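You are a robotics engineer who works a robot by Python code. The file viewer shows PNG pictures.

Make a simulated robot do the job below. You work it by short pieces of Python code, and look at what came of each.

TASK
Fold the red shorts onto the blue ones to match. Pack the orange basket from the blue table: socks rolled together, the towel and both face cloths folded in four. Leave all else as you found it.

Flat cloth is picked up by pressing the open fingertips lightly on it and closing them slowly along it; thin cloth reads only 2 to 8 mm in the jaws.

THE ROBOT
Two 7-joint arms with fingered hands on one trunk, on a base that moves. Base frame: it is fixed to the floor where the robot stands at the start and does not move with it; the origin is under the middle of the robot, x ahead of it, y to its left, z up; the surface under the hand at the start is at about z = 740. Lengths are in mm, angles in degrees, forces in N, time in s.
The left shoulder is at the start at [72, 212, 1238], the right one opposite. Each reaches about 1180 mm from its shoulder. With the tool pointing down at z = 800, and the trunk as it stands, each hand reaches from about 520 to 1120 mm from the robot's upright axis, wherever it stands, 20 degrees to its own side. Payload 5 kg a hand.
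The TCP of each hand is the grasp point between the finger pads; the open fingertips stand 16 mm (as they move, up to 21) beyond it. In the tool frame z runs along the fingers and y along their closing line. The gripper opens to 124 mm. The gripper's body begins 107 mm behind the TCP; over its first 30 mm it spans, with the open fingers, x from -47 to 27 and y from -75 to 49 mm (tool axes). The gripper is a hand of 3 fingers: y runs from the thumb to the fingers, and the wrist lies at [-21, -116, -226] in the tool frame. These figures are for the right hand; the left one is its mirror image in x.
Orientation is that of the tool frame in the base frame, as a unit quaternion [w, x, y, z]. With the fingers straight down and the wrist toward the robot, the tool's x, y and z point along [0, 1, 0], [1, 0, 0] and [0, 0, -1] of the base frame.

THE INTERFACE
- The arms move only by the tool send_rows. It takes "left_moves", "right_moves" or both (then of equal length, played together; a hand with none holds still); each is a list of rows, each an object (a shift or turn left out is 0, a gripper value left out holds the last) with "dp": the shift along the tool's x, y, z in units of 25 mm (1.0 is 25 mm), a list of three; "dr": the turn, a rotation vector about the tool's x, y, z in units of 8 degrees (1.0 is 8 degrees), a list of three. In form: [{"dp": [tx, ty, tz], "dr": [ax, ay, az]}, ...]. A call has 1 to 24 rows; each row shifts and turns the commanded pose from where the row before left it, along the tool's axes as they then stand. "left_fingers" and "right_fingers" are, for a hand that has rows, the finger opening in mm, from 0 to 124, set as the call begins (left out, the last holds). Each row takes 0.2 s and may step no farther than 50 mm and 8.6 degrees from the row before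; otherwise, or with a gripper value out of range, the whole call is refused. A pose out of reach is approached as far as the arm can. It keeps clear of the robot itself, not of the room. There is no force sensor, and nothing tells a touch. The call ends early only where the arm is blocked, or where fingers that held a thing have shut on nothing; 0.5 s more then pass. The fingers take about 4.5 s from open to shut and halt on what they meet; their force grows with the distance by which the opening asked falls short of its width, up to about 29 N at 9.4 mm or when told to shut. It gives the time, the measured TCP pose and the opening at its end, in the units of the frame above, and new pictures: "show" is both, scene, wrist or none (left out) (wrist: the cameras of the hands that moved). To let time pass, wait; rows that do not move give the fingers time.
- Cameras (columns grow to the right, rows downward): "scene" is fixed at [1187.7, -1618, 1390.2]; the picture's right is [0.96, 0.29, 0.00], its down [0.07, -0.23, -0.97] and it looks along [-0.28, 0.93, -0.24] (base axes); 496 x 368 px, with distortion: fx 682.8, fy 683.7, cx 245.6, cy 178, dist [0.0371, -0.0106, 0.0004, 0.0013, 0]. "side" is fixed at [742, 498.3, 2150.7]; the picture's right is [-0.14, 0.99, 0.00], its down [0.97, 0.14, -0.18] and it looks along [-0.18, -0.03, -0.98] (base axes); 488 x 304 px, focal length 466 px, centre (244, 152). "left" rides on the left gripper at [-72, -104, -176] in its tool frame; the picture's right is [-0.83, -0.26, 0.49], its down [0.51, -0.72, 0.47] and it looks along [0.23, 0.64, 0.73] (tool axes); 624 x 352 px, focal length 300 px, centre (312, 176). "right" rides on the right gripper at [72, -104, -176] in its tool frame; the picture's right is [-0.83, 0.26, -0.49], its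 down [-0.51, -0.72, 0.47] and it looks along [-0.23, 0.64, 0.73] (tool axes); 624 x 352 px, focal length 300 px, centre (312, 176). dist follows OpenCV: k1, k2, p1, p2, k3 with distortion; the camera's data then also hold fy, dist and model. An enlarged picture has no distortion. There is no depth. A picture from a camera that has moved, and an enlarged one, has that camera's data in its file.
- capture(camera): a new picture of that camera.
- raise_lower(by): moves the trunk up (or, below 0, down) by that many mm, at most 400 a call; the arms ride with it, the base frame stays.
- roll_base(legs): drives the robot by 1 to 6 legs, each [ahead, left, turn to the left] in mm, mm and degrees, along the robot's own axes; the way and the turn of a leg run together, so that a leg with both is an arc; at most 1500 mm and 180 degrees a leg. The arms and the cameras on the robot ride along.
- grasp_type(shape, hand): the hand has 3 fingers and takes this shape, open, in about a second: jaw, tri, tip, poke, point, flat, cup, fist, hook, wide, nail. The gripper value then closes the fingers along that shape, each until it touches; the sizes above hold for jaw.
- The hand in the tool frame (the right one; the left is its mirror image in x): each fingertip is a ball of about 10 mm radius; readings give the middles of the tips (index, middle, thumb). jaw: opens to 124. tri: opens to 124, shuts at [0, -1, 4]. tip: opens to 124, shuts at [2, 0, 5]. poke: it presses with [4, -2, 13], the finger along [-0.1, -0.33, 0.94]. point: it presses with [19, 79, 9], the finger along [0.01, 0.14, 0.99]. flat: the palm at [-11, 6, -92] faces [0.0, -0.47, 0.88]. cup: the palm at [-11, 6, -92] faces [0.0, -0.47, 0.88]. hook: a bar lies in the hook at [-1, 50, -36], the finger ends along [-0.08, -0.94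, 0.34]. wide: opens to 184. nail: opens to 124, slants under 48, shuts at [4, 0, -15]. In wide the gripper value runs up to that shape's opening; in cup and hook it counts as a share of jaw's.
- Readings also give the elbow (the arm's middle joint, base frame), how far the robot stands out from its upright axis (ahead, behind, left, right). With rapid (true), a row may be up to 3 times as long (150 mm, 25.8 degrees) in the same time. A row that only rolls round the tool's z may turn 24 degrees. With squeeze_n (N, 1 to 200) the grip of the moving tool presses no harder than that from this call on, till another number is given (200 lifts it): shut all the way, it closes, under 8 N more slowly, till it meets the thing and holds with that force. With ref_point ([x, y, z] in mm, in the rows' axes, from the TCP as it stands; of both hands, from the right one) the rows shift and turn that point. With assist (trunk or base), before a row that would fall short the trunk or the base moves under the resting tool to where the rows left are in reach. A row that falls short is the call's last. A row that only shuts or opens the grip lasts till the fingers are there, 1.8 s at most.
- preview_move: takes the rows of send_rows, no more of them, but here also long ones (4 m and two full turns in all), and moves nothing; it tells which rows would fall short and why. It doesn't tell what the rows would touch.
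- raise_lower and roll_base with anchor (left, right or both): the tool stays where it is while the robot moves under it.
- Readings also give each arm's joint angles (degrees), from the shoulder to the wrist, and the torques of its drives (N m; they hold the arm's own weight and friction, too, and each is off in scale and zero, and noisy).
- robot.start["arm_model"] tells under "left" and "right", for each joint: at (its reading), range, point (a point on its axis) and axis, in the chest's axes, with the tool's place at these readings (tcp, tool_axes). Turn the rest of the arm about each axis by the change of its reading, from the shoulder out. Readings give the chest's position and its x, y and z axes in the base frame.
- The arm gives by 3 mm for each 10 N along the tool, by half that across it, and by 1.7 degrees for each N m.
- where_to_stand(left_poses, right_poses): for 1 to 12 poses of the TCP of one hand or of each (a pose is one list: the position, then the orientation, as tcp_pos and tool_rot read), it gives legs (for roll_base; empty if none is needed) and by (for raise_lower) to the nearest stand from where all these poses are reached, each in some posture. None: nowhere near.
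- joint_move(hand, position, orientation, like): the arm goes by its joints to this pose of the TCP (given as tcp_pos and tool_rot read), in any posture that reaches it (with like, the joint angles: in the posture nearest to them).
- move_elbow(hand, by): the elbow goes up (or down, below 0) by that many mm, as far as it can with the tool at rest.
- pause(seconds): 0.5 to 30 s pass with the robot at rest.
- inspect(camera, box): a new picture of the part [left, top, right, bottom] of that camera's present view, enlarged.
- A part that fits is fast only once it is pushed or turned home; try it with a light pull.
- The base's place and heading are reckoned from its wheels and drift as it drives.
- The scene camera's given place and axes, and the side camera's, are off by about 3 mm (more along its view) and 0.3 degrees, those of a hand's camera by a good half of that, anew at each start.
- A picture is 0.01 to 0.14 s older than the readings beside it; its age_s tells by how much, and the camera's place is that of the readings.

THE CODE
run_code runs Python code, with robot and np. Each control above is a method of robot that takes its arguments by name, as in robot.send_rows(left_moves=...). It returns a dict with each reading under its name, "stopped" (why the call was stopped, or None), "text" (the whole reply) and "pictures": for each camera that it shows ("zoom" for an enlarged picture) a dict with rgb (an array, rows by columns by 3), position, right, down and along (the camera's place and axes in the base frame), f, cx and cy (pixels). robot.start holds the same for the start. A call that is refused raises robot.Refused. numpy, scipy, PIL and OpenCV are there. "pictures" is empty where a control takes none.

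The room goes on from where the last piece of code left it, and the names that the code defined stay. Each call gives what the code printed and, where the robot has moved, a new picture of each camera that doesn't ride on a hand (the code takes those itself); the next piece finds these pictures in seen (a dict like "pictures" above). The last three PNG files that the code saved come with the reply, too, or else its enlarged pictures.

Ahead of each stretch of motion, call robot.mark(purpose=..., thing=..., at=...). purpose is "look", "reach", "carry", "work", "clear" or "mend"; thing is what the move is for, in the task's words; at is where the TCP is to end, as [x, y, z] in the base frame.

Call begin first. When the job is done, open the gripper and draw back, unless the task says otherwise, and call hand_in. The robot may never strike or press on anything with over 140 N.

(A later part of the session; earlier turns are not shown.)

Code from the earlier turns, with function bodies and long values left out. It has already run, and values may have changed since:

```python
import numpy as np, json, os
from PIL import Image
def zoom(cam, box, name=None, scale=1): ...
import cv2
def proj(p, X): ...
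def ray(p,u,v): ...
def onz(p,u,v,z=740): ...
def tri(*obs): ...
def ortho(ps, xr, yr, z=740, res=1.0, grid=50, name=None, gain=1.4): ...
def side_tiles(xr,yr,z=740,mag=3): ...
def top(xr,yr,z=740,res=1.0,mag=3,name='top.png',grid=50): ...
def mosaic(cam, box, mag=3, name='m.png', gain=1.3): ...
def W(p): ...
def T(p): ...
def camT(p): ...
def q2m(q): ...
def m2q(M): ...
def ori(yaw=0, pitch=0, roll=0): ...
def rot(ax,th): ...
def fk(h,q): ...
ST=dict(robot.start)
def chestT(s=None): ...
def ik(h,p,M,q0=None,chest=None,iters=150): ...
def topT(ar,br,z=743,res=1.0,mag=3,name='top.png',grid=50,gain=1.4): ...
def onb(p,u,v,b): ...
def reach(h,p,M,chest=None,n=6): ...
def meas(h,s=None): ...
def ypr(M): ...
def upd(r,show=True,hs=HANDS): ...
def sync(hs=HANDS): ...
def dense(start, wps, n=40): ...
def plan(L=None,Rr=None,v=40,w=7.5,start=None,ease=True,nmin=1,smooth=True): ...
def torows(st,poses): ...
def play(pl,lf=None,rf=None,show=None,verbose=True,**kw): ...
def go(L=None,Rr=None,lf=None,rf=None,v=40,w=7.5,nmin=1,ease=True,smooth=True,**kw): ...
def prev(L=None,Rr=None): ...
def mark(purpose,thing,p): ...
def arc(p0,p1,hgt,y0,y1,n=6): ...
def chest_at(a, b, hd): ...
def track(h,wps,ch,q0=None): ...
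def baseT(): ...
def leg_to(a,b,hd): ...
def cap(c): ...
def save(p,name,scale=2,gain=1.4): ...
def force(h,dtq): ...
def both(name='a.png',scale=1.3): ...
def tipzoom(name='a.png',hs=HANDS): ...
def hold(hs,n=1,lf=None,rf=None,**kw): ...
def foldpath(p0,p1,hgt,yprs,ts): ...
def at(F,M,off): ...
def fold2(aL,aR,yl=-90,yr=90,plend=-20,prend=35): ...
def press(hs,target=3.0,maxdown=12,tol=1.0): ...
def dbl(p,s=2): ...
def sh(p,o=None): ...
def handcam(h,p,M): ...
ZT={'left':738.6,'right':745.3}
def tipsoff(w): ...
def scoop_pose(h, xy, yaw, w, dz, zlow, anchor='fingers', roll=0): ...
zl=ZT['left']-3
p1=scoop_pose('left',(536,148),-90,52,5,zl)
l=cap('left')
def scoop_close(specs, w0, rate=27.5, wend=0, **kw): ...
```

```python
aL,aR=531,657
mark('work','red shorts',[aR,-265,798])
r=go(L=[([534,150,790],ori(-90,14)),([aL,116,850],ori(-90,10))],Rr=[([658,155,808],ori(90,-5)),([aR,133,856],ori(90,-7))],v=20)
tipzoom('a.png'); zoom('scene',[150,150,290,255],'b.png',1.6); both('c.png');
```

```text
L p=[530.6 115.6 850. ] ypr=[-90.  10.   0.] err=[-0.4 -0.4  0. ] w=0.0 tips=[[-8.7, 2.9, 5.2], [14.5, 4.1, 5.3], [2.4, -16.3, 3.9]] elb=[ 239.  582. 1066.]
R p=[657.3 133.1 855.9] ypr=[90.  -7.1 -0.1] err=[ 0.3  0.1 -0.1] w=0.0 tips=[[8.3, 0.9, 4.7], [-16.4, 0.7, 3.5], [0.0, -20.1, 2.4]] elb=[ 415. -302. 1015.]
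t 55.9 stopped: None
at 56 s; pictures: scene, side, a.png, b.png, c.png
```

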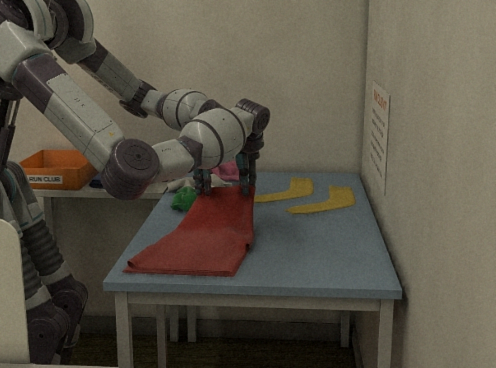

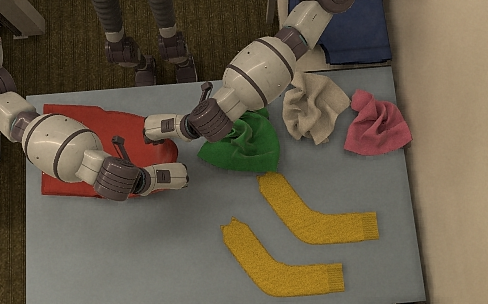

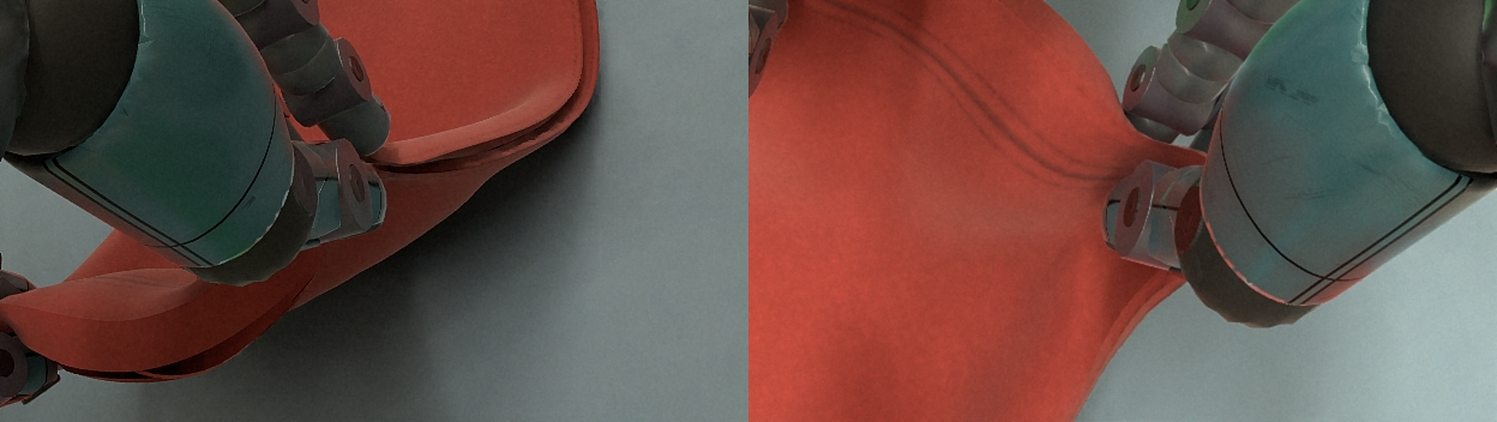

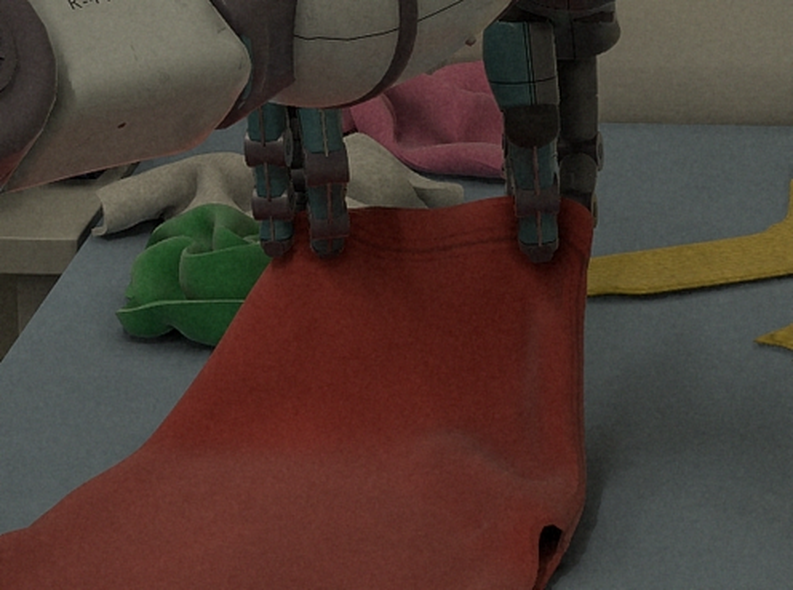

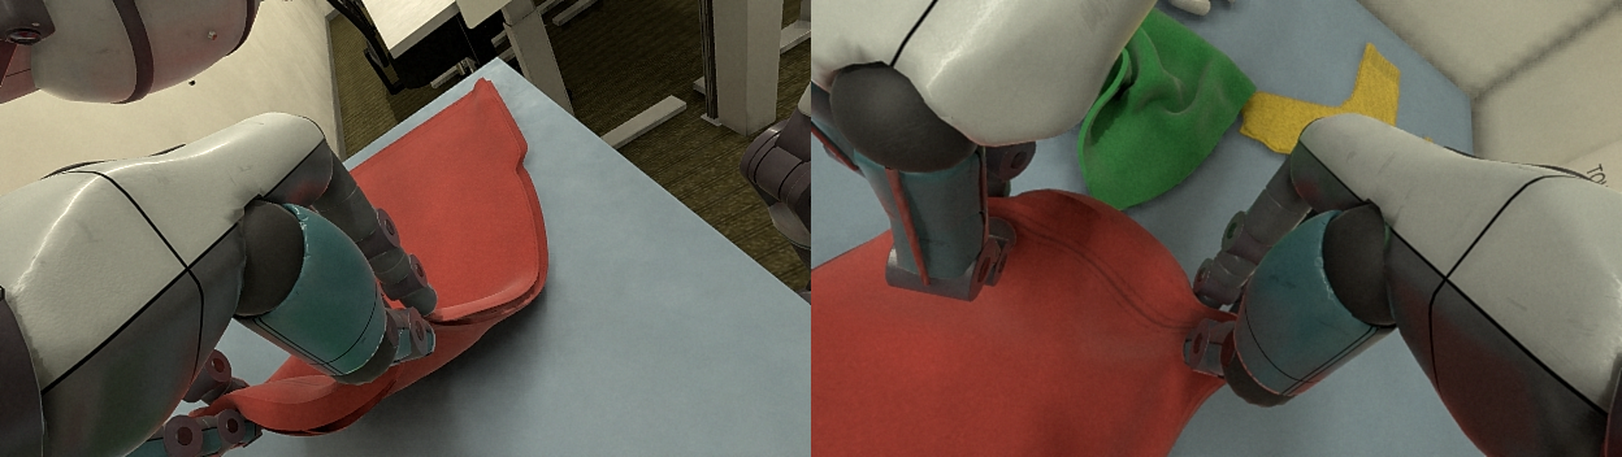

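```python
aL,aR=519,657
bs=np.array([65,-45,-135,-205,-245,-262]); zs=[918,950,920,862,812,787]
F2L=[([aL,b-8,z],ori(-90,p)) for b,z,p in zip(bs,zs,[6,0,-5,-12,-18,-20])]
F2R=[([aR,b+o,z+6],ori(90,p)) for b,z,p,o in zip(bs,zs,[-4,0,9,21,32,36],[10,10,9,7,6,5])]
r=prev(F2L,F2R)
if 'short' not in r['text']:
    r=go(L=F2L,Rr=F2R,v=27)
    ps,raw=topT((330,760),(-380,100),760,0.6,name='b.png',mag=3); zoom('scene',[110,180,280,305],'a.png',2); both('c.png');
```

```text
every row is in reach
left fingertips at the last pose, as now bent (base frame): [[557.0, -150.0, 781.0], [584.0, -144.0, 781.0], [563.0, -131.0, 789.0]]
right fingertips at the last pose, as now bent (base frame): [[689.0, -102.0, 790.0], [713.0, -97.0, 789.0], [701.0, -117.0, 778.0]]
L p=[ 518.3 -269.4  786.9] ypr=[-90.2 -20.1  -0.1] err=[-0.7  0.6 -0.1] w=0.0 tips=[[-9.9, 1.7, 5.2], [15.6, 2.4, 5.7], [2.4, -16.3, 3.9]] elb=[ 426.  189. 1016.]
R p=[ 657.6 -256.4  793.5] ypr=[90.1 36.  -0.1] err=[0.6 0.6 0.5] w=0.0 tips=[[9.2, 1.7, 4.6], [-16.4, 0.7, 3.5], [0.4, -19.6, 2.9]] elb=[ 244. -486.  994.]
t 60.7 stopped: None
at 61 s; pictures: scene, side, b.png, a.png, c.png
```

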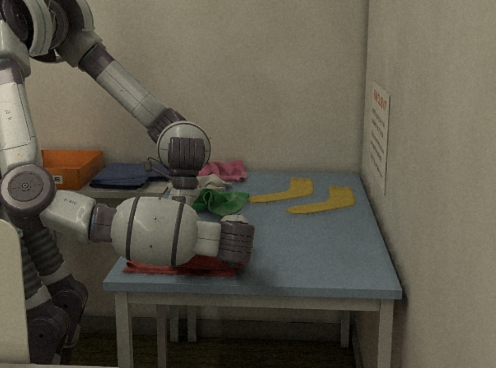

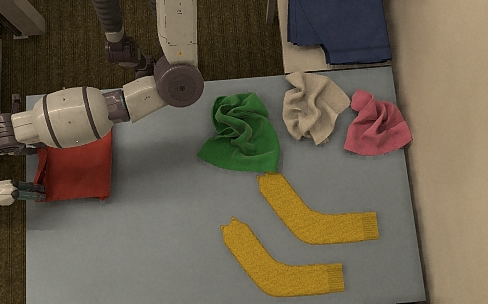

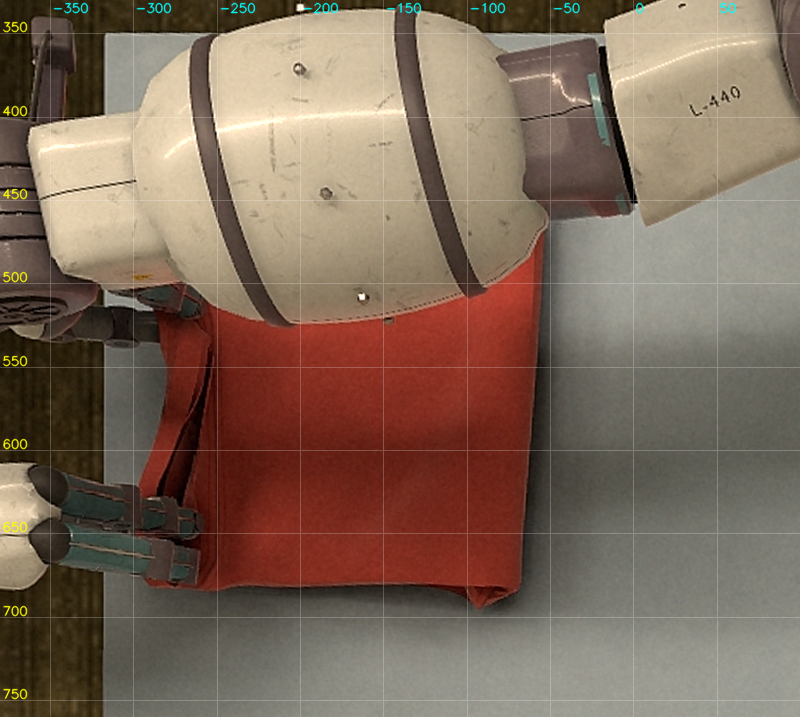

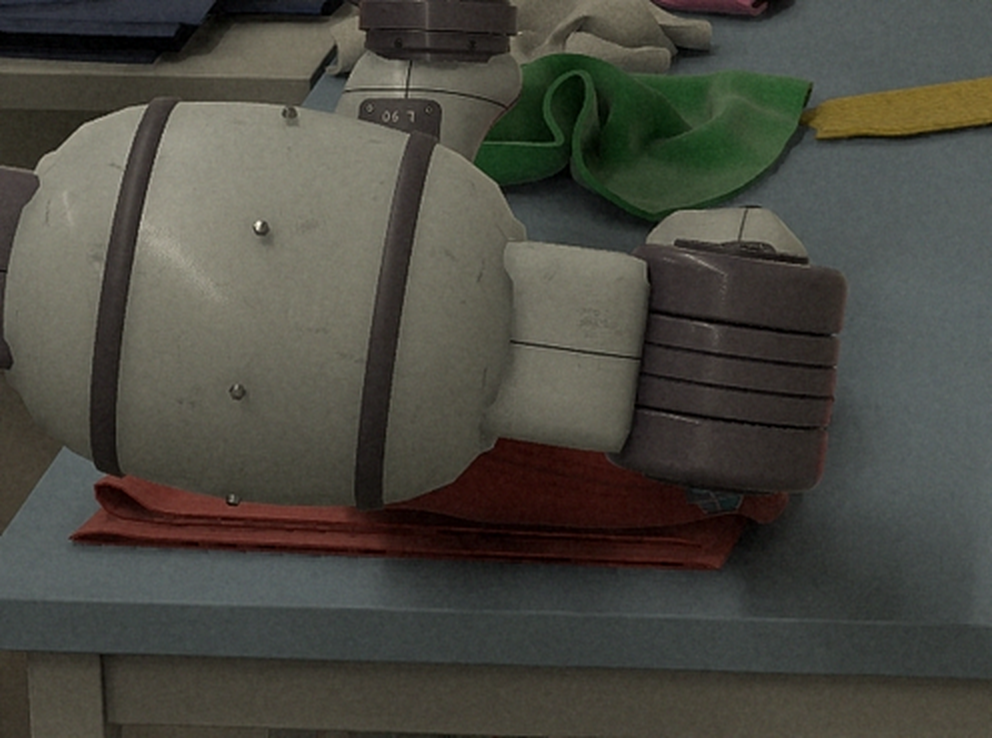

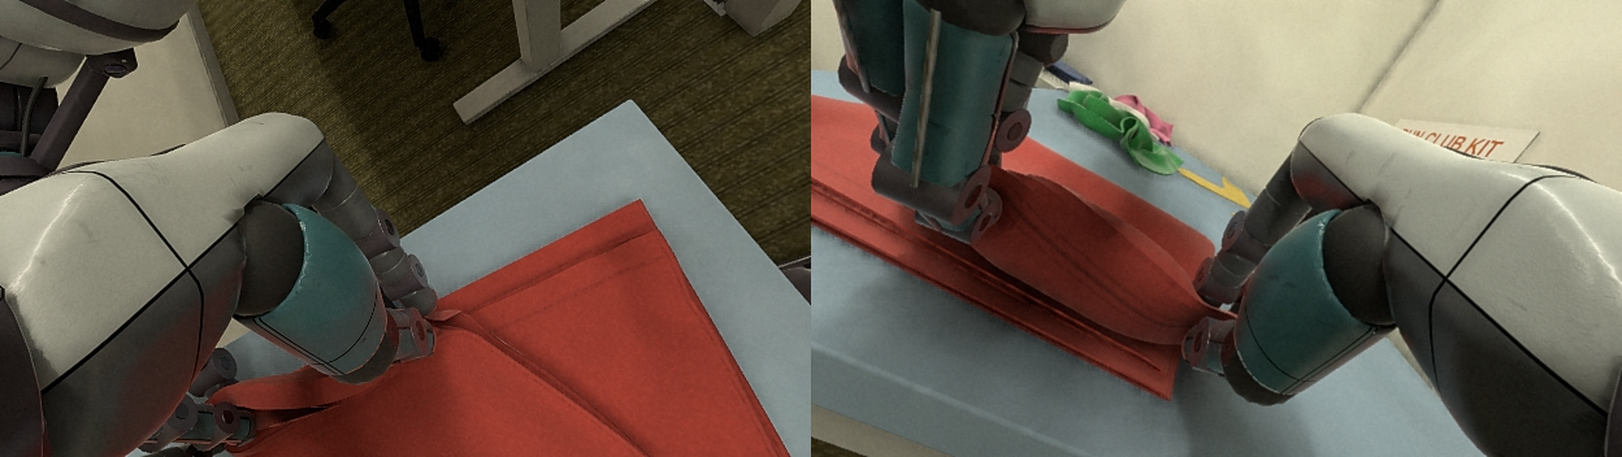

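```python
t_,f_=tipsoff(56)
L1=[([521,-272,792],ori(-90,-10)),at([528,-240,782],ori(-90,2),t_)]
R1=[([655,-262,799],ori(90,20)),at([648,-238,790],ori(90,3),f_)]
L2=[at([532,-262,772],ori(-90,8),t_),at([534,-282,765],ori(-90,10),t_),at([534,-288,756],ori(-90,10),t_)]
R2=[at([646,-262,780],ori(90,-6),f_),at([645,-282,772],ori(90,-10),f_),at([645,-288,763],ori(90,-10),f_)]
r=prev(L1+L2,R1+R2)
if 'short' not in r['text']:
    mark('clear','red shorts',R2[-1][0])
    r=go(L=L1,Rr=R1,lf=56,rf=56,nmin=10,w=5,ease=False,verbose=False)
    r=go(L=L2,Rr=R2,v=10,w=4)
    zoom('scene',[110,180,280,305],'a.png',2); both('c.png');
```

```text
every row is in reach
left fingertips at the last pose, as now bent (base frame): [[585.0, -203.0, 762.0], [609.0, -198.0, 762.0], [591.0, -183.0, 760.0]]
right fingertips at the last pose, as now bent (base frame): [[693.0, -171.0, 769.0], [717.0, -168.0, 770.0], [706.0, -189.0, 775.0]]
L p=[ 533.5 -326.1  767. ] ypr=[-89.7   9.7  -0.2] err=[-0.5 -0.3  0.8] w=56.4 tips=[[-8.8, 37.9, 4.8], [15.0, 37.9, 4.9], [0.2, -39.8, 2.6]] elb=[373. 230. 965.]
R p=[ 645.2 -324.2  774.7] ypr=[90.  -9.9 -0.1] err=[ 0.2 -0.1  0.3] w=54.9 tips=[[7.7, 37.7, 4.6], [-16.8, 38.2, 4.7], [0.3, -38.6, 4.7]] elb=[ 251. -547. 1061.]
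t 65.1 stopped: None
at 65 s; pictures: scene, side, a.png, c.png
```

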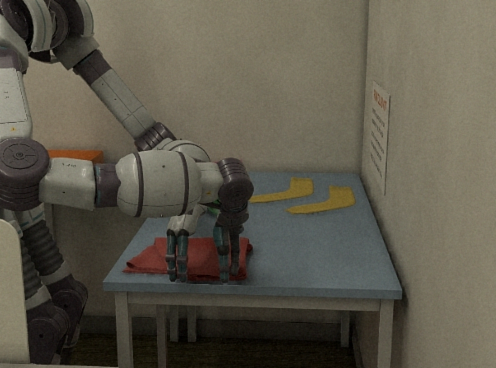

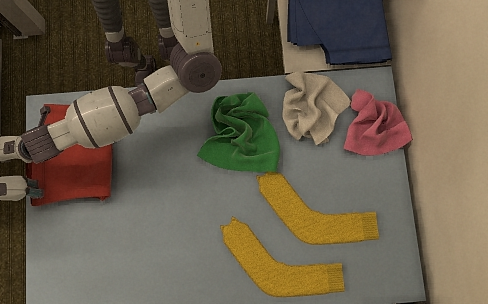

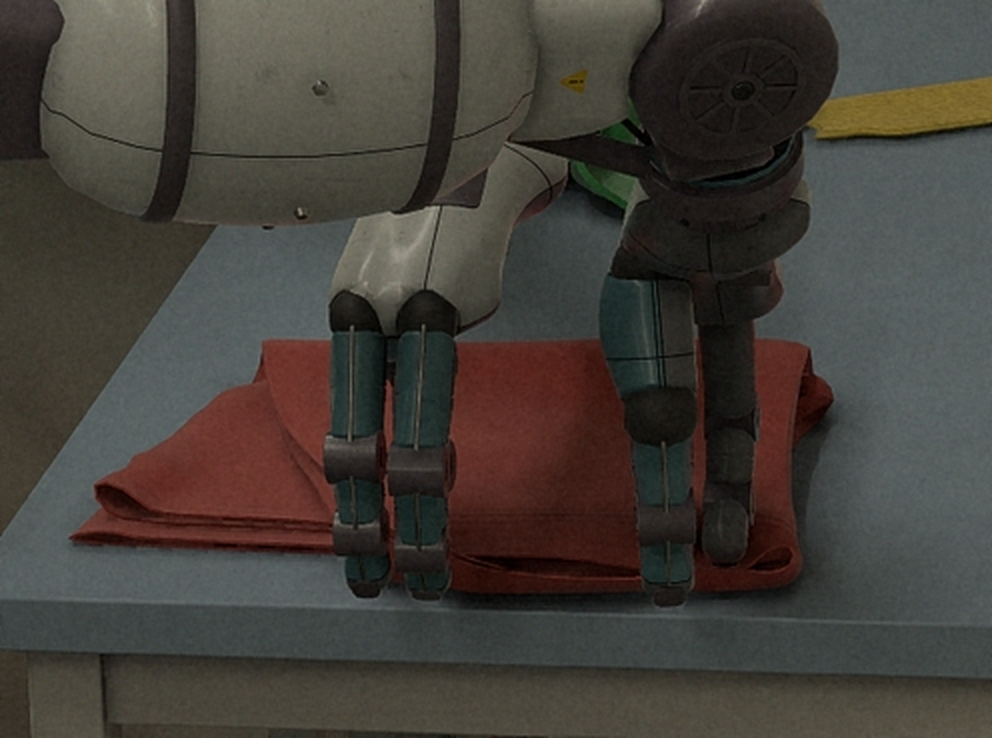

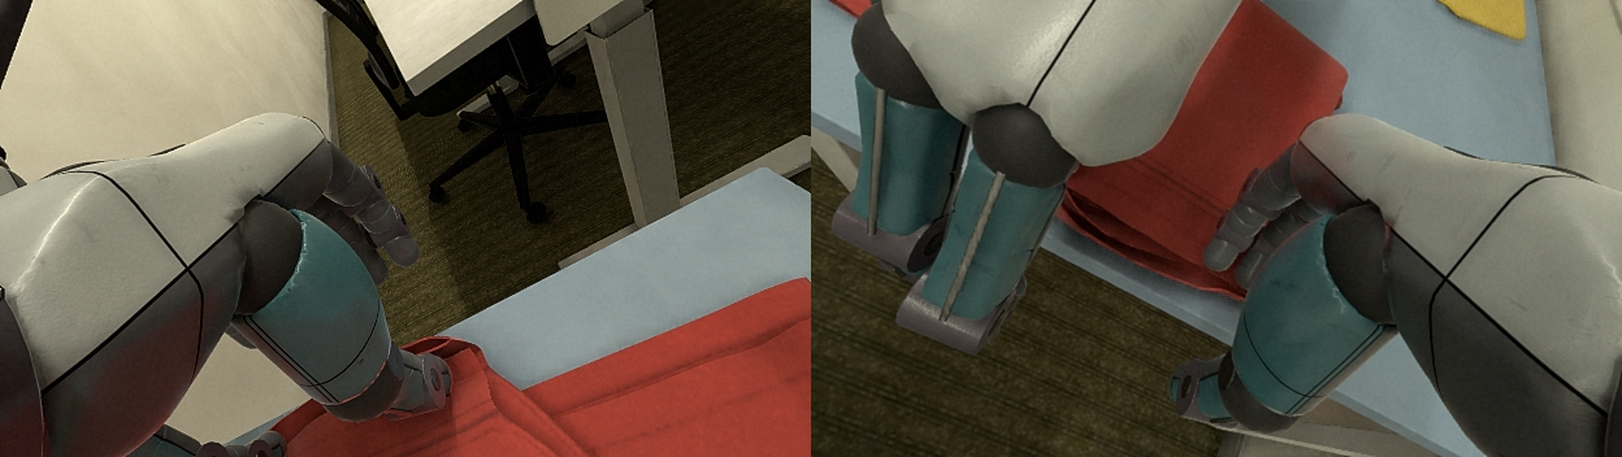

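```python
Lp=[([533,-322,812],ori(-90,8)),([490,-200,845],ori(-90,6)),([456,-75,825],ori(-90,6))]
Rp=[([645,-322,820],ori(90,-8)),([630,-205,850],ori(90,-5)),([617,-82,832],ori(90,-4))]
mark('reach','red shorts',Rp[-1][0])
r=go(L=Lp,Rr=Rp,lf=66,rf=66,v=36)
l,rr=both('c.png')
def pair(ps,ar,br,z,res=0.5,name='b.png',gain=1.4):
    ims=[]
    for p in ps:
        ortho(p if isinstance(p,list) else [p],ar,br,z,res,50,'/tmp/_o.png',gain); ims.append(np.array(Image.open('/tmp/_o.png')))
    Image.fromarray(np.hstack(ims)).save(name)
pair([l,rr],(360,740),(-330,30),760,0.55)
zoom('scene',[110,180,280,305],'a.png',1.7);
```

```text
L p=[454.9 -75.6 824.6] ypr=[-89.7   6.2  -0.2] err=[-1.1 -0.6 -0.4] w=64.8 tips=[[-9.2, 42.8, 4.8], [15.2, 43.7, 5.5], [0.6, -44.6, 3.7]] elb=[ 306.  472. 1001.]
R p=[616.7 -81.6 832.3] ypr=[90.  -3.9 -0.1] err=[-0.3  0.4  0.3] w=63.9 tips=[[8.2, 42.1, 4.9], [-16.0, 42.8, 5.5], [0.6, -43.3, 3.7]] elb=[ 301. -464. 1009.]
t 67.7 stopped: None
at 68 s; pictures: scene, side, _o.png, b.png, a.png
```

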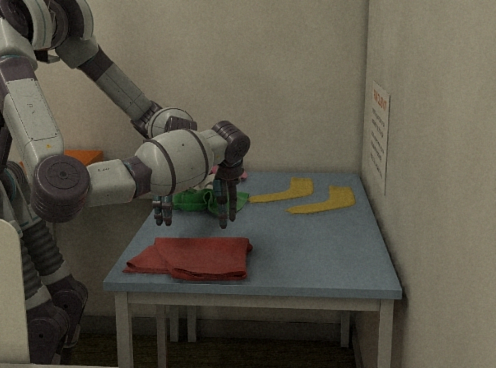

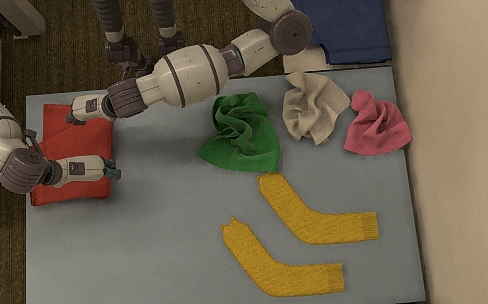

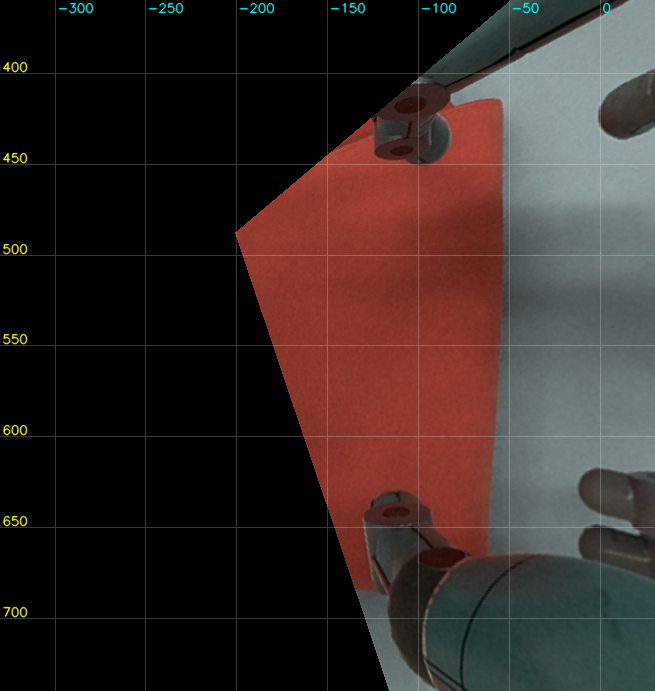

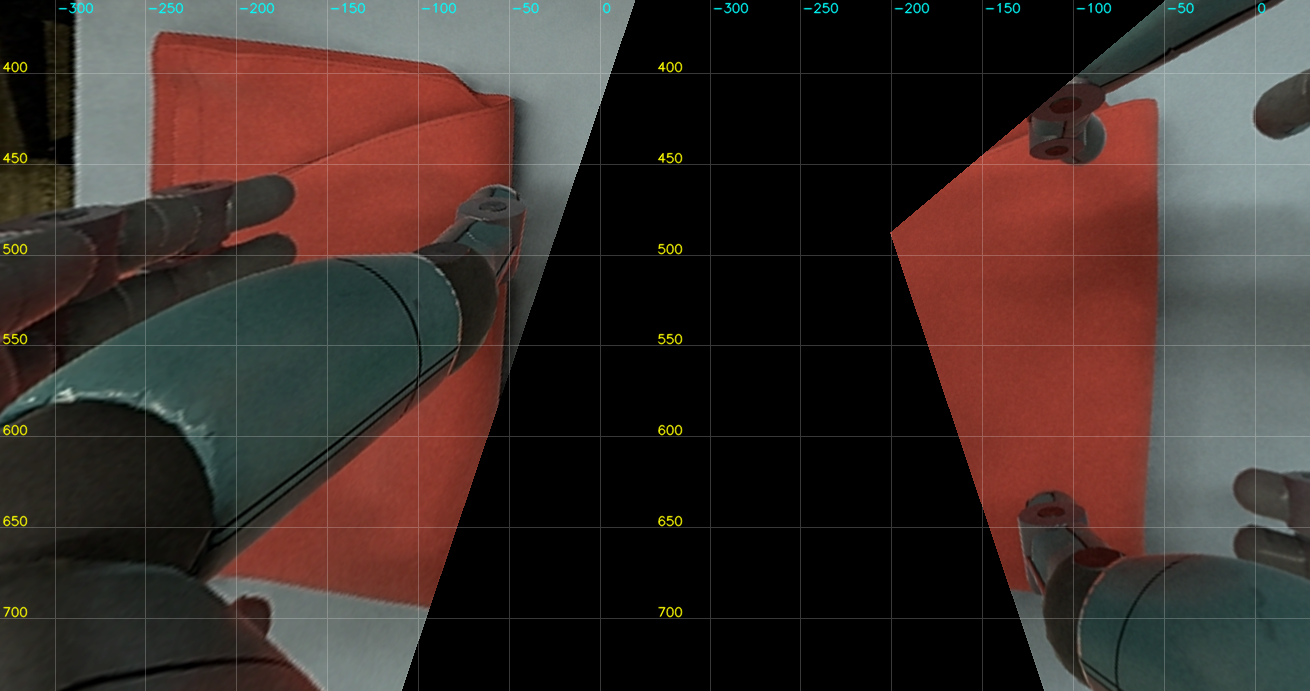

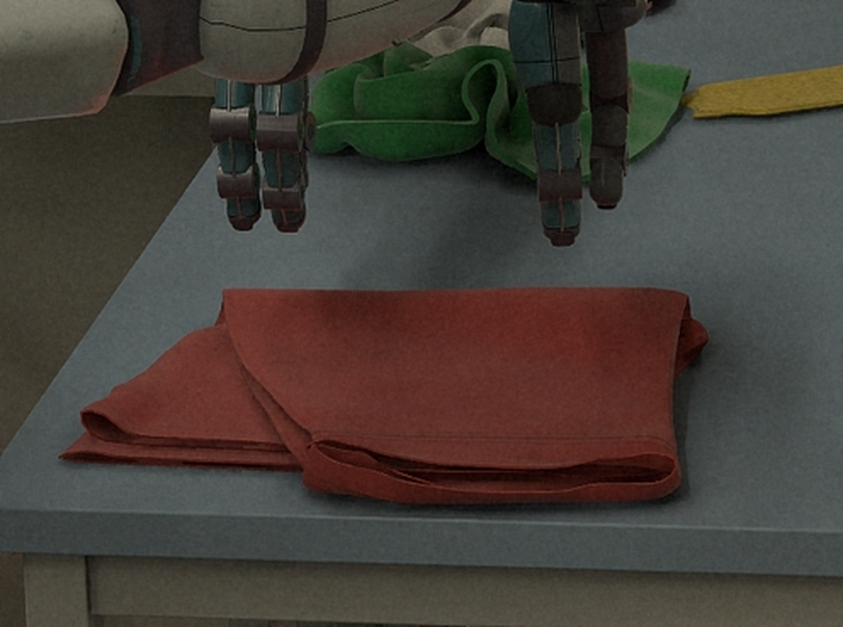

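```python
def ortho2(ps,xr,yr,z,res,grid=50,gain=1.4):
    out=np.clip(ortho(ps,xr,yr,z,res,0,None).astype(float)*gain,0,255).astype(np.uint8); ov=out.copy()
    gx=np.arange(np.ceil(xr[0]/grid)*grid,xr[1],grid); gy=np.arange(np.ceil(yr[0]/grid)*grid,yr[1],grid)
    for g in gx: r_=int(round((g-xr[0])/res)); cv2.line(ov,(0,r_),(out.shape[1],r_),(255,255,255),1)
    for g in gy: c_=int(round((g-yr[0])/res)); cv2.line(ov,(c_,0),(c_,out.shape[0]),(255,255,255),1)
    out=cv2.addWeighted(ov,0.22,out,0.78,0)
    for g in gx: cv2.putText(out,str(int(g)),(2,int(round((g-xr[0])/res))-2),cv2.FONT_HERSHEY_SIMPLEX,0.42,(255,255,0),1,cv2.LINE_AA)
    for g in gy: cv2.putText(out,str(int(g)),(int(round((g-yr[0])/res))+2,12),cv2.FONT_HERSHEY_SIMPLEX,0.42,(0,255,255),1,cv2.LINE_AA)
    return out
def pair(ps,ar,br,z,res=0.5,name='b.png',gain=1.4):
    zs=z if isinstance(z,(list,tuple)) else [z]*len(ps)
    Image.fromarray(np.hstack([ortho2(p if isinstance(p,list) else [p],ar,br,zz,res,50,gain) for p,zz in zip(ps,zs)])).save(name)
sL=dict(xy=(455,-110),yaw=-90,dz=7,zlow=ZT['left']-2,anchor='fingers')
sR=dict(xy=(617,-120),yaw=90,dz=-7,zlow=ZT['right']-2,anchor='thumb')
pL=scoop_pose('left',sL['xy'],-90,59,7,sL['zlow'],'fingers'); pR=scoop_pose('right',sR['xy'],90,59,-7,sR['zlow'],'thumb')
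mark('reach','red shorts',pR[0])
r=go(L=[(pL[0]+[0,0,25],pL[1]),pL],Rr=[(pR[0]+[0,0,25],pR[1]),pR],lf=59,rf=59,v=14)
tipzoom('a.png'); zoom('scene',[120,200,260,305],'b.png',1.6);
```

```text
L p=[454.1 -71.3 756.4] ypr=[-89.8   6.1  -0. ] err=[-0.9 -0.6  2. ] w=58.9 tips=[[-8.5, 39.3, 5.5], [15.0, 39.0, 5.8], [0.1, -39.8, 3.7]] elb=[287. 468. 986.]
R p=[617.5 -79.1 762.6] ypr=[89.9 -3.9 -0.1] err=[0.5 0.2 1.6] w=58.6 tips=[[8.2, 38.6, 4.7], [-15.8, 38.3, 4.6], [0.1, -40.2, 4.3]] elb=[ 288. -450.  990.]
t 69.5 stopped: None
at 70 s; pictures: scene, side, a.png, b.png
```

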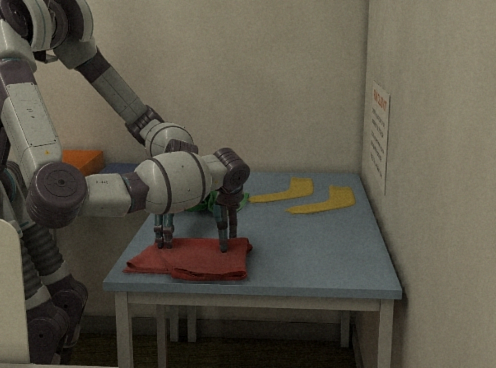

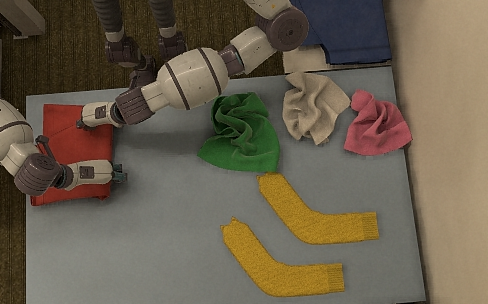

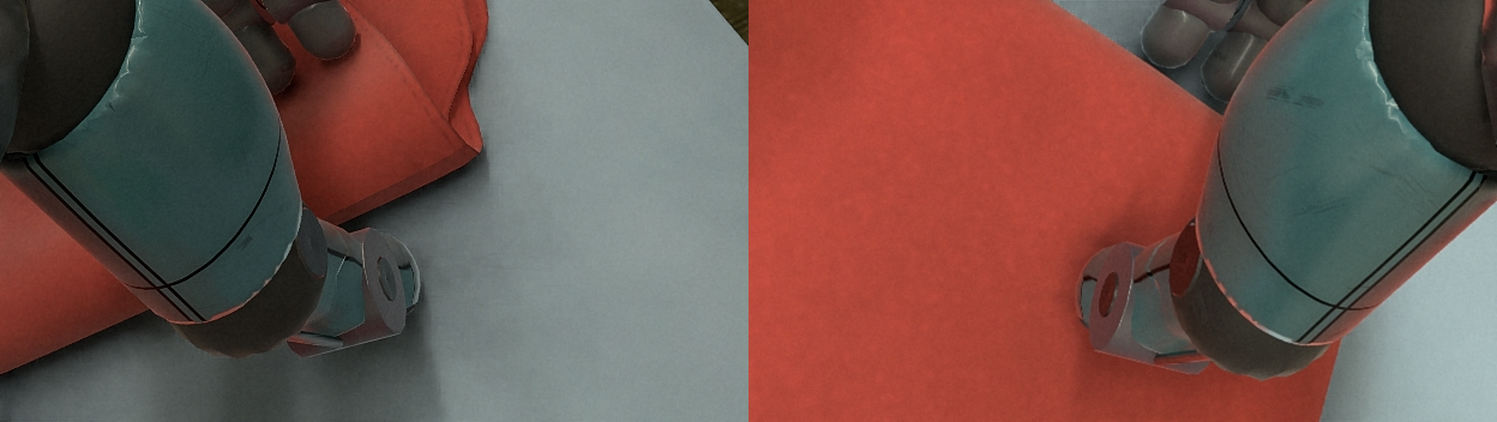

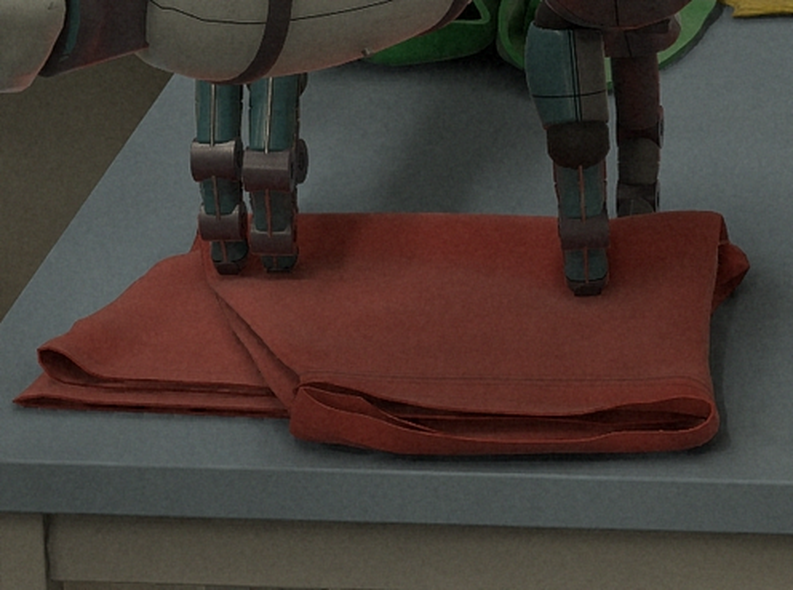

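```python
mark('work','red shorts',[617,-108,762])
sL['dz']=6; sR['dz']=-7; sL['zlow']=ZT['left']-1.5; sR['zlow']=ZT['right']-2.5
r=scoop_close({'left':sL,'right':sR},59)
tipzoom('a.png'); zoom('scene',[120,200,260,305],'b.png',1.6);
```

```text
L p=[455.  -99.7 760.2] ypr=[-90.   21.4   0. ] err=[ 0.  -0.4  5.8] w=4.3 tips=[[-9.1, 9.8, 6.6], [15.4, 7.4, 5.6], [0.9, -21.6, 3.1]] elb=[262. 474. 976.]
R p=[ 616.2 -109.   761.6] ypr=[ 89.8 -15.5  -0.1] err=[-0.8 -0.5  1.4] w=12.4 tips=[[6.4, 8.8, 3.7], [-14.6, 11.4, 3.9], [0.5, -20.2, 2.2]] elb=[ 305. -452. 1002.]
t 72.3 stopped: None
at 75 s; pictures: scene, side, a.png, b.png
```

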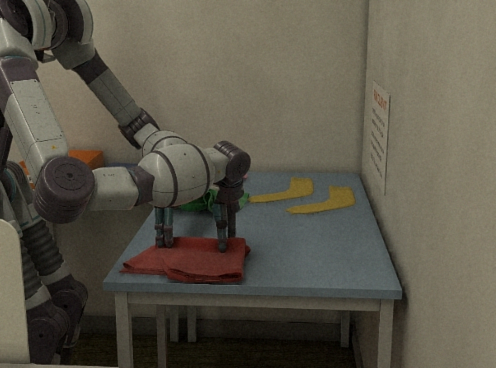

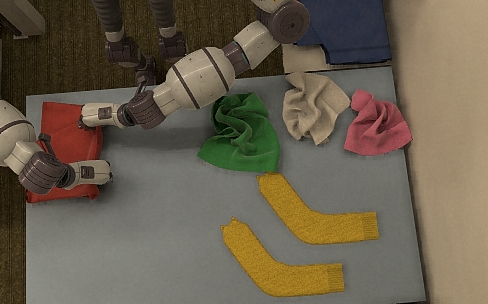

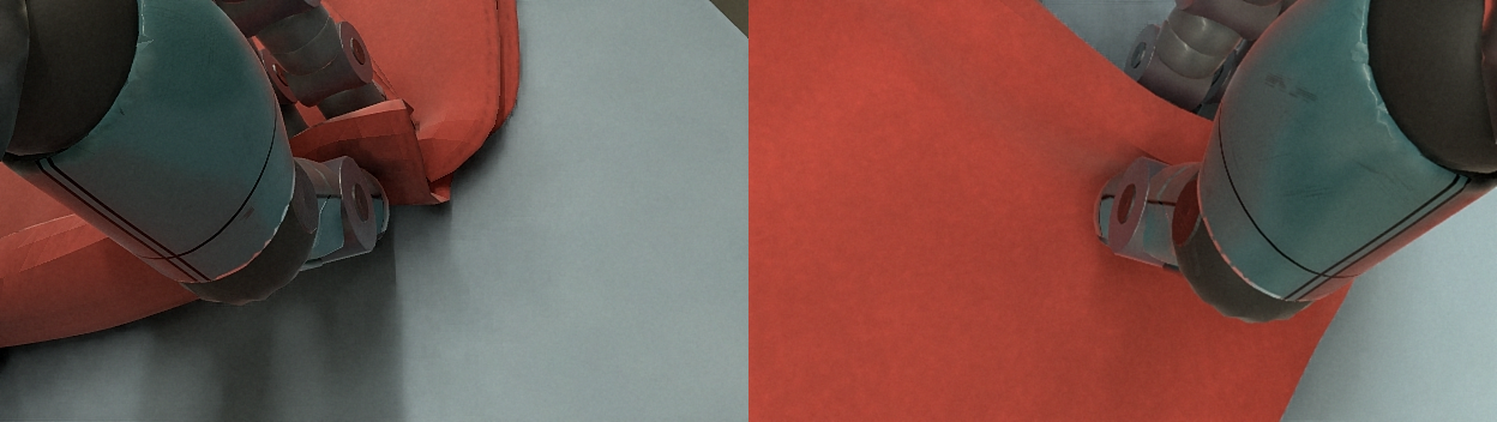

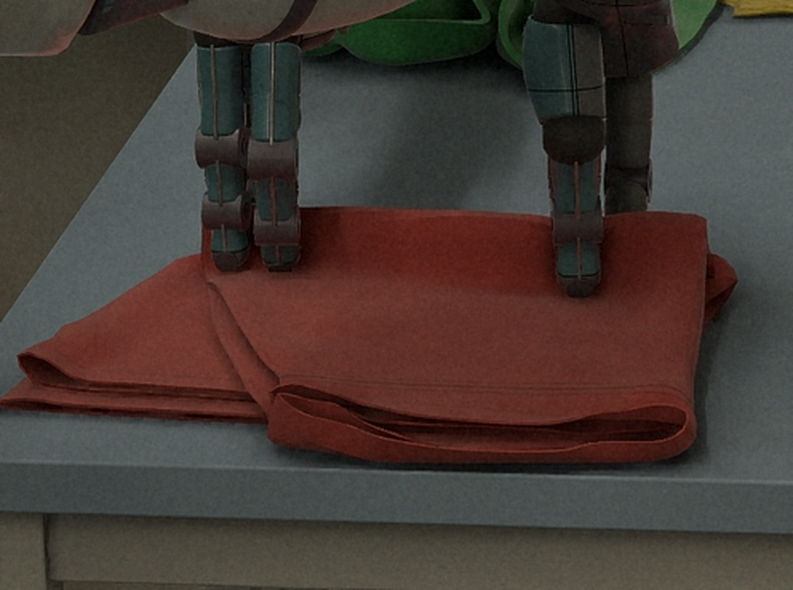

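```python
mark('carry','red shorts',[617,-110,1040])
r=go(L=[([455,-102,790],ori(-90,20)),([455,-112,860],ori(-90,12))],Rr=[([617,-108,795],ori(90,-15)),([617,-104,866],ori(90,-10))],v=18)
tipzoom('a.png'); zoom('scene',[100,160,280,305],'b.png',1.6);
```

```text
L p=[ 455.2 -112.9  860.4] ypr=[-89.7  12.1  -0.1] err=[ 0.2 -0.9  0.4] w=0.0 tips=[[-7.9, 3.7, 5.0], [17.3, 5.1, 5.3], [2.8, -18.3, 2.5]] elb=[315. 456. 995.]
R p=[ 617.2 -104.4  866.3] ypr=[ 89.9 -10.1  -0.1] err=[ 0.2 -0.4  0.3] w=0.0 tips=[[7.4, 5.1, 5.1], [-16.1, 6.0, 4.6], [2.6, -19.2, 3.9]] elb=[ 316. -472. 1027.]
t 77.4 stopped: None
at 78 s; pictures: scene, side, a.png, b.png
```

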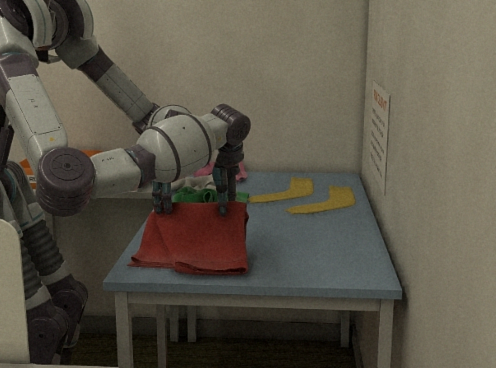

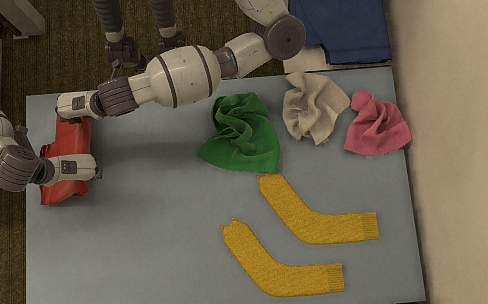

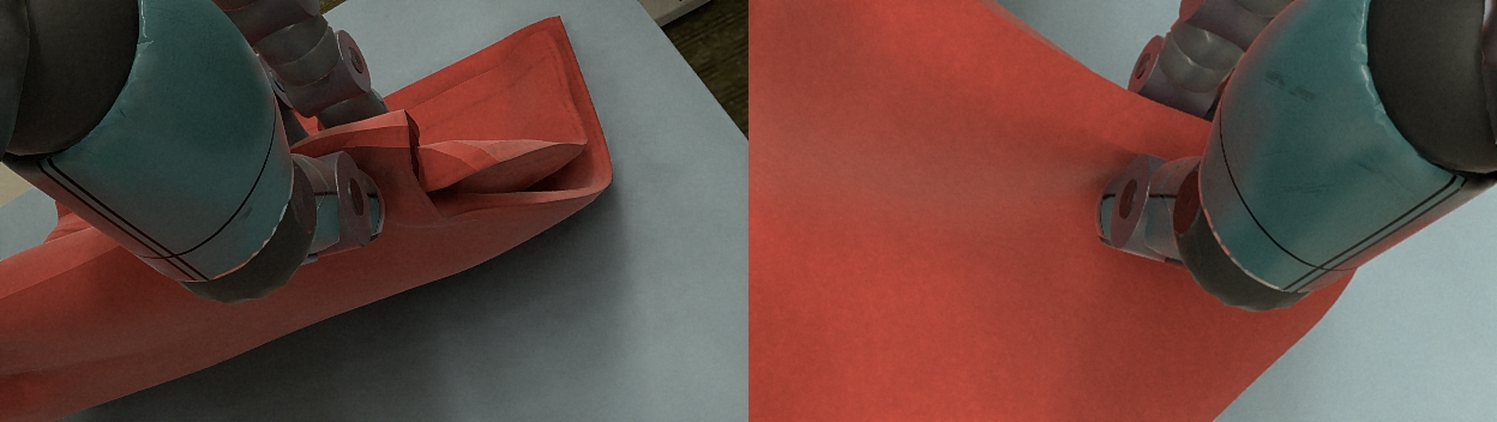

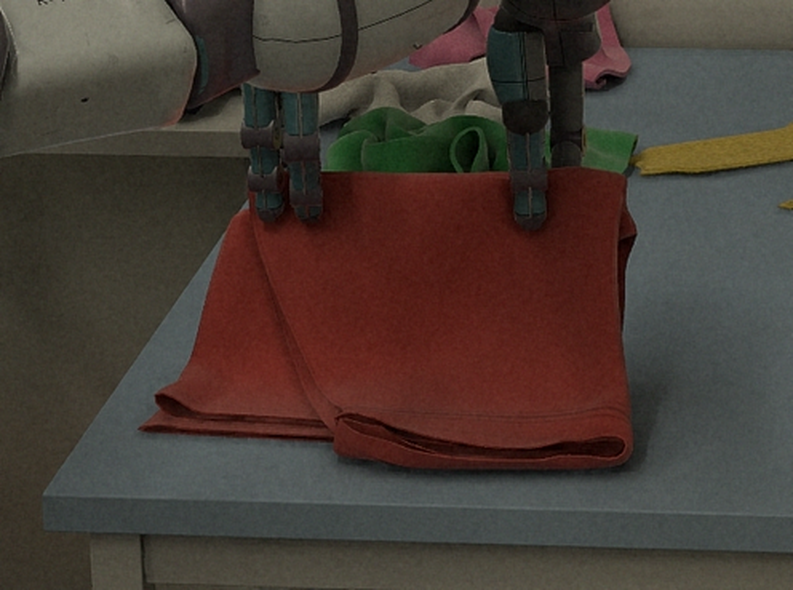

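```python
Lp=[([470,-135,950],ori(-90,5)),([515,-190,1025],ori(-90,0)),([550,-232,1058],ori(-90,0))]
Rp=[([632,-124,957],ori(90,-4)),([677,-176,1032],ori(90,0)),([712,-218,1065],ori(90,0))]
r=prev(Lp,Rp)
if 'short' not in r['text']:
    r=go(L=Lp,Rr=Rp,v=28)
    zoom('scene',[100,90,340,270],'b.png',1.8); both('c.png')
    print(ST['stands out'])
```

```text
every row is in reach
left fingertips at the last pose, as now bent (base frame): [[580.0, -109.0, 1053.0], [605.0, -104.0, 1053.0], [586.0, -84.0, 1055.0]]
right fingertips at the last pose, as now bent (base frame): [[734.0, -50.0, 1060.0], [757.0, -43.0, 1060.0], [745.0, -72.0, 1061.0]]
L p=[ 549.3 -232.3 1058.2] ypr=[-90.1  -0.1  -0.1] err=[-0.7 -0.3  0.2] w=0.0 tips=[[-7.4, 2.1, 5.3], [14.8, 4.0, 5.8], [2.6, -19.9, 4.7]] elb=[ 486.  278. 1101.]
R p=[ 711.7 -217.7 1064.9] ypr=[90.1  0.2  0.1] err=[-0.3  0.3 -0.1] w=0.0 tips=[[7.9, 5.3, 5.8], [-16.1, 6.0, 4.6], [2.6, -19.2, 3.9]] elb=[ 366. -507. 1113.]
t 80.2 stopped: None
[750.0, 260.0, 340.0, 620.0]
at 83 s; pictures: scene, side, b.png, c.png
```

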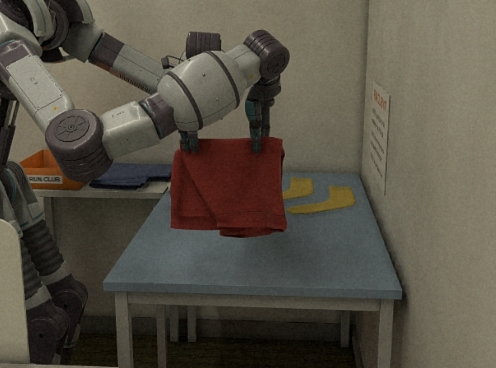

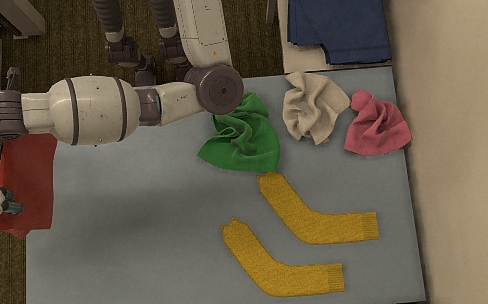

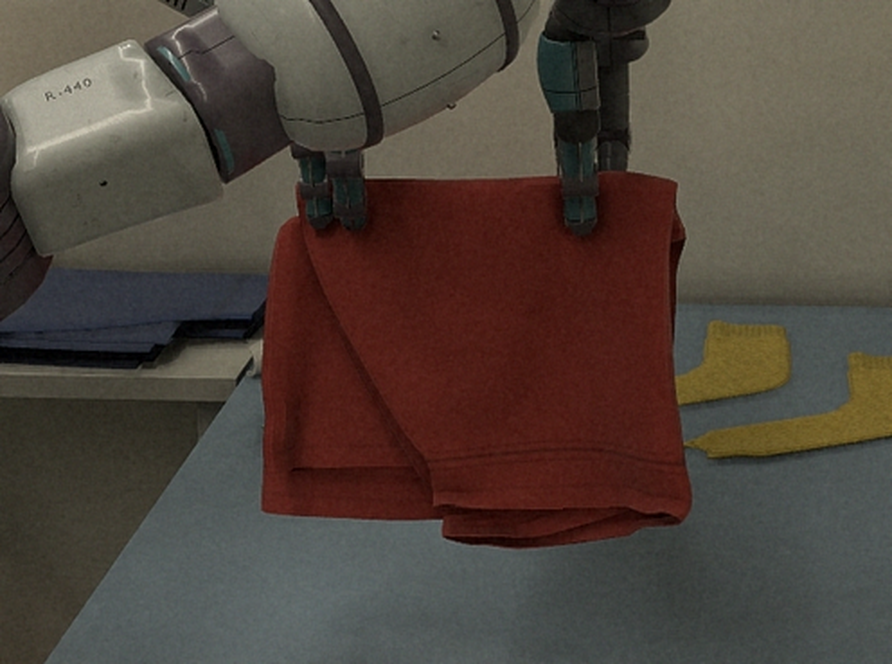

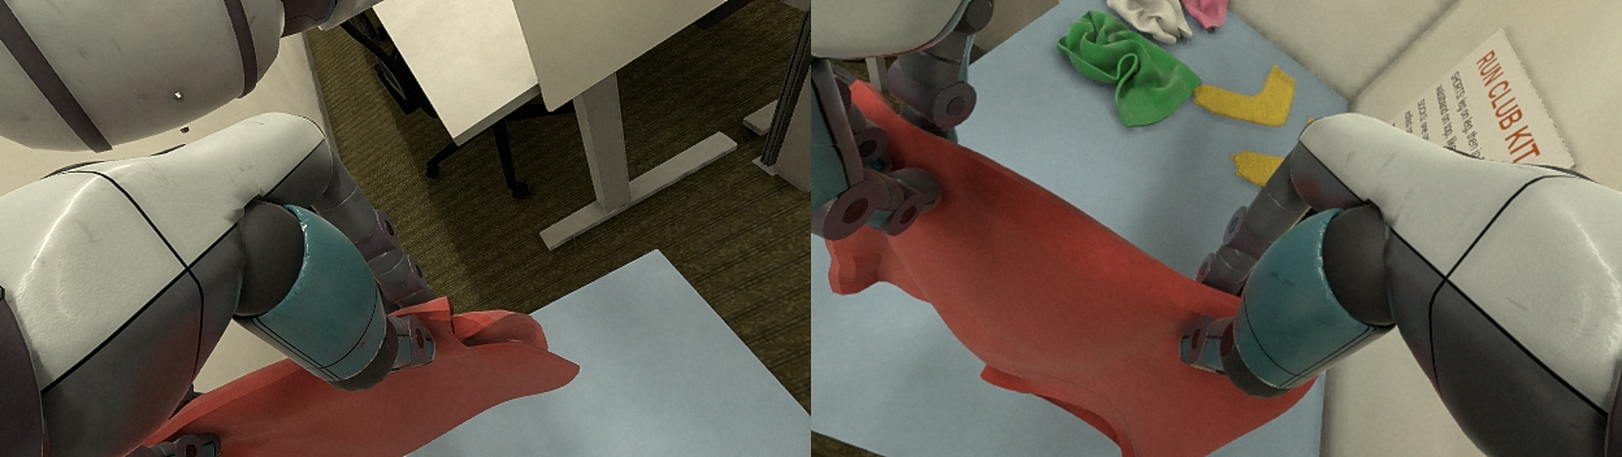

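```python
mark('carry','red shorts',[270,690,1065])
r=robot.roll_base(legs=[[0,0,float(90-baseT()[2])]]); upd(r); sync(); print(baseT(),ST['stands out'])
l,rr=both('c.png'); sc=camT(zoom('scene',[0,70,240,250],'b.png',1.8))
```

```text
L p=[ 280.5  524.5 1058.3] ypr=[-0.   0.1 -0.1] err=[-269.5  756.5    0.3] w=0.0 tips=[[-7.7, 1.1, 3.5], [15.2, 5.1, 5.5], [6.0, -19.9, 4.6]] elb=[-229.  460. 1101.]
R p=[ 266.1  687.  1064.9] ypr=[-179.8   -0.    -0.2] err=[-445.9  905.    -0.1] w=0.0 tips=[[7.9, 6.4, 6.2], [-16.0, 5.3, 4.3], [2.7, -18.2, 4.0]] elb=[ 557.  341. 1113.]
t 87.5 stopped: None
[38.  11.2 90.5] [750.0, 260.0, 340.0, 620.0]
at 90 s; pictures: scene, side, c.png, b.png
```

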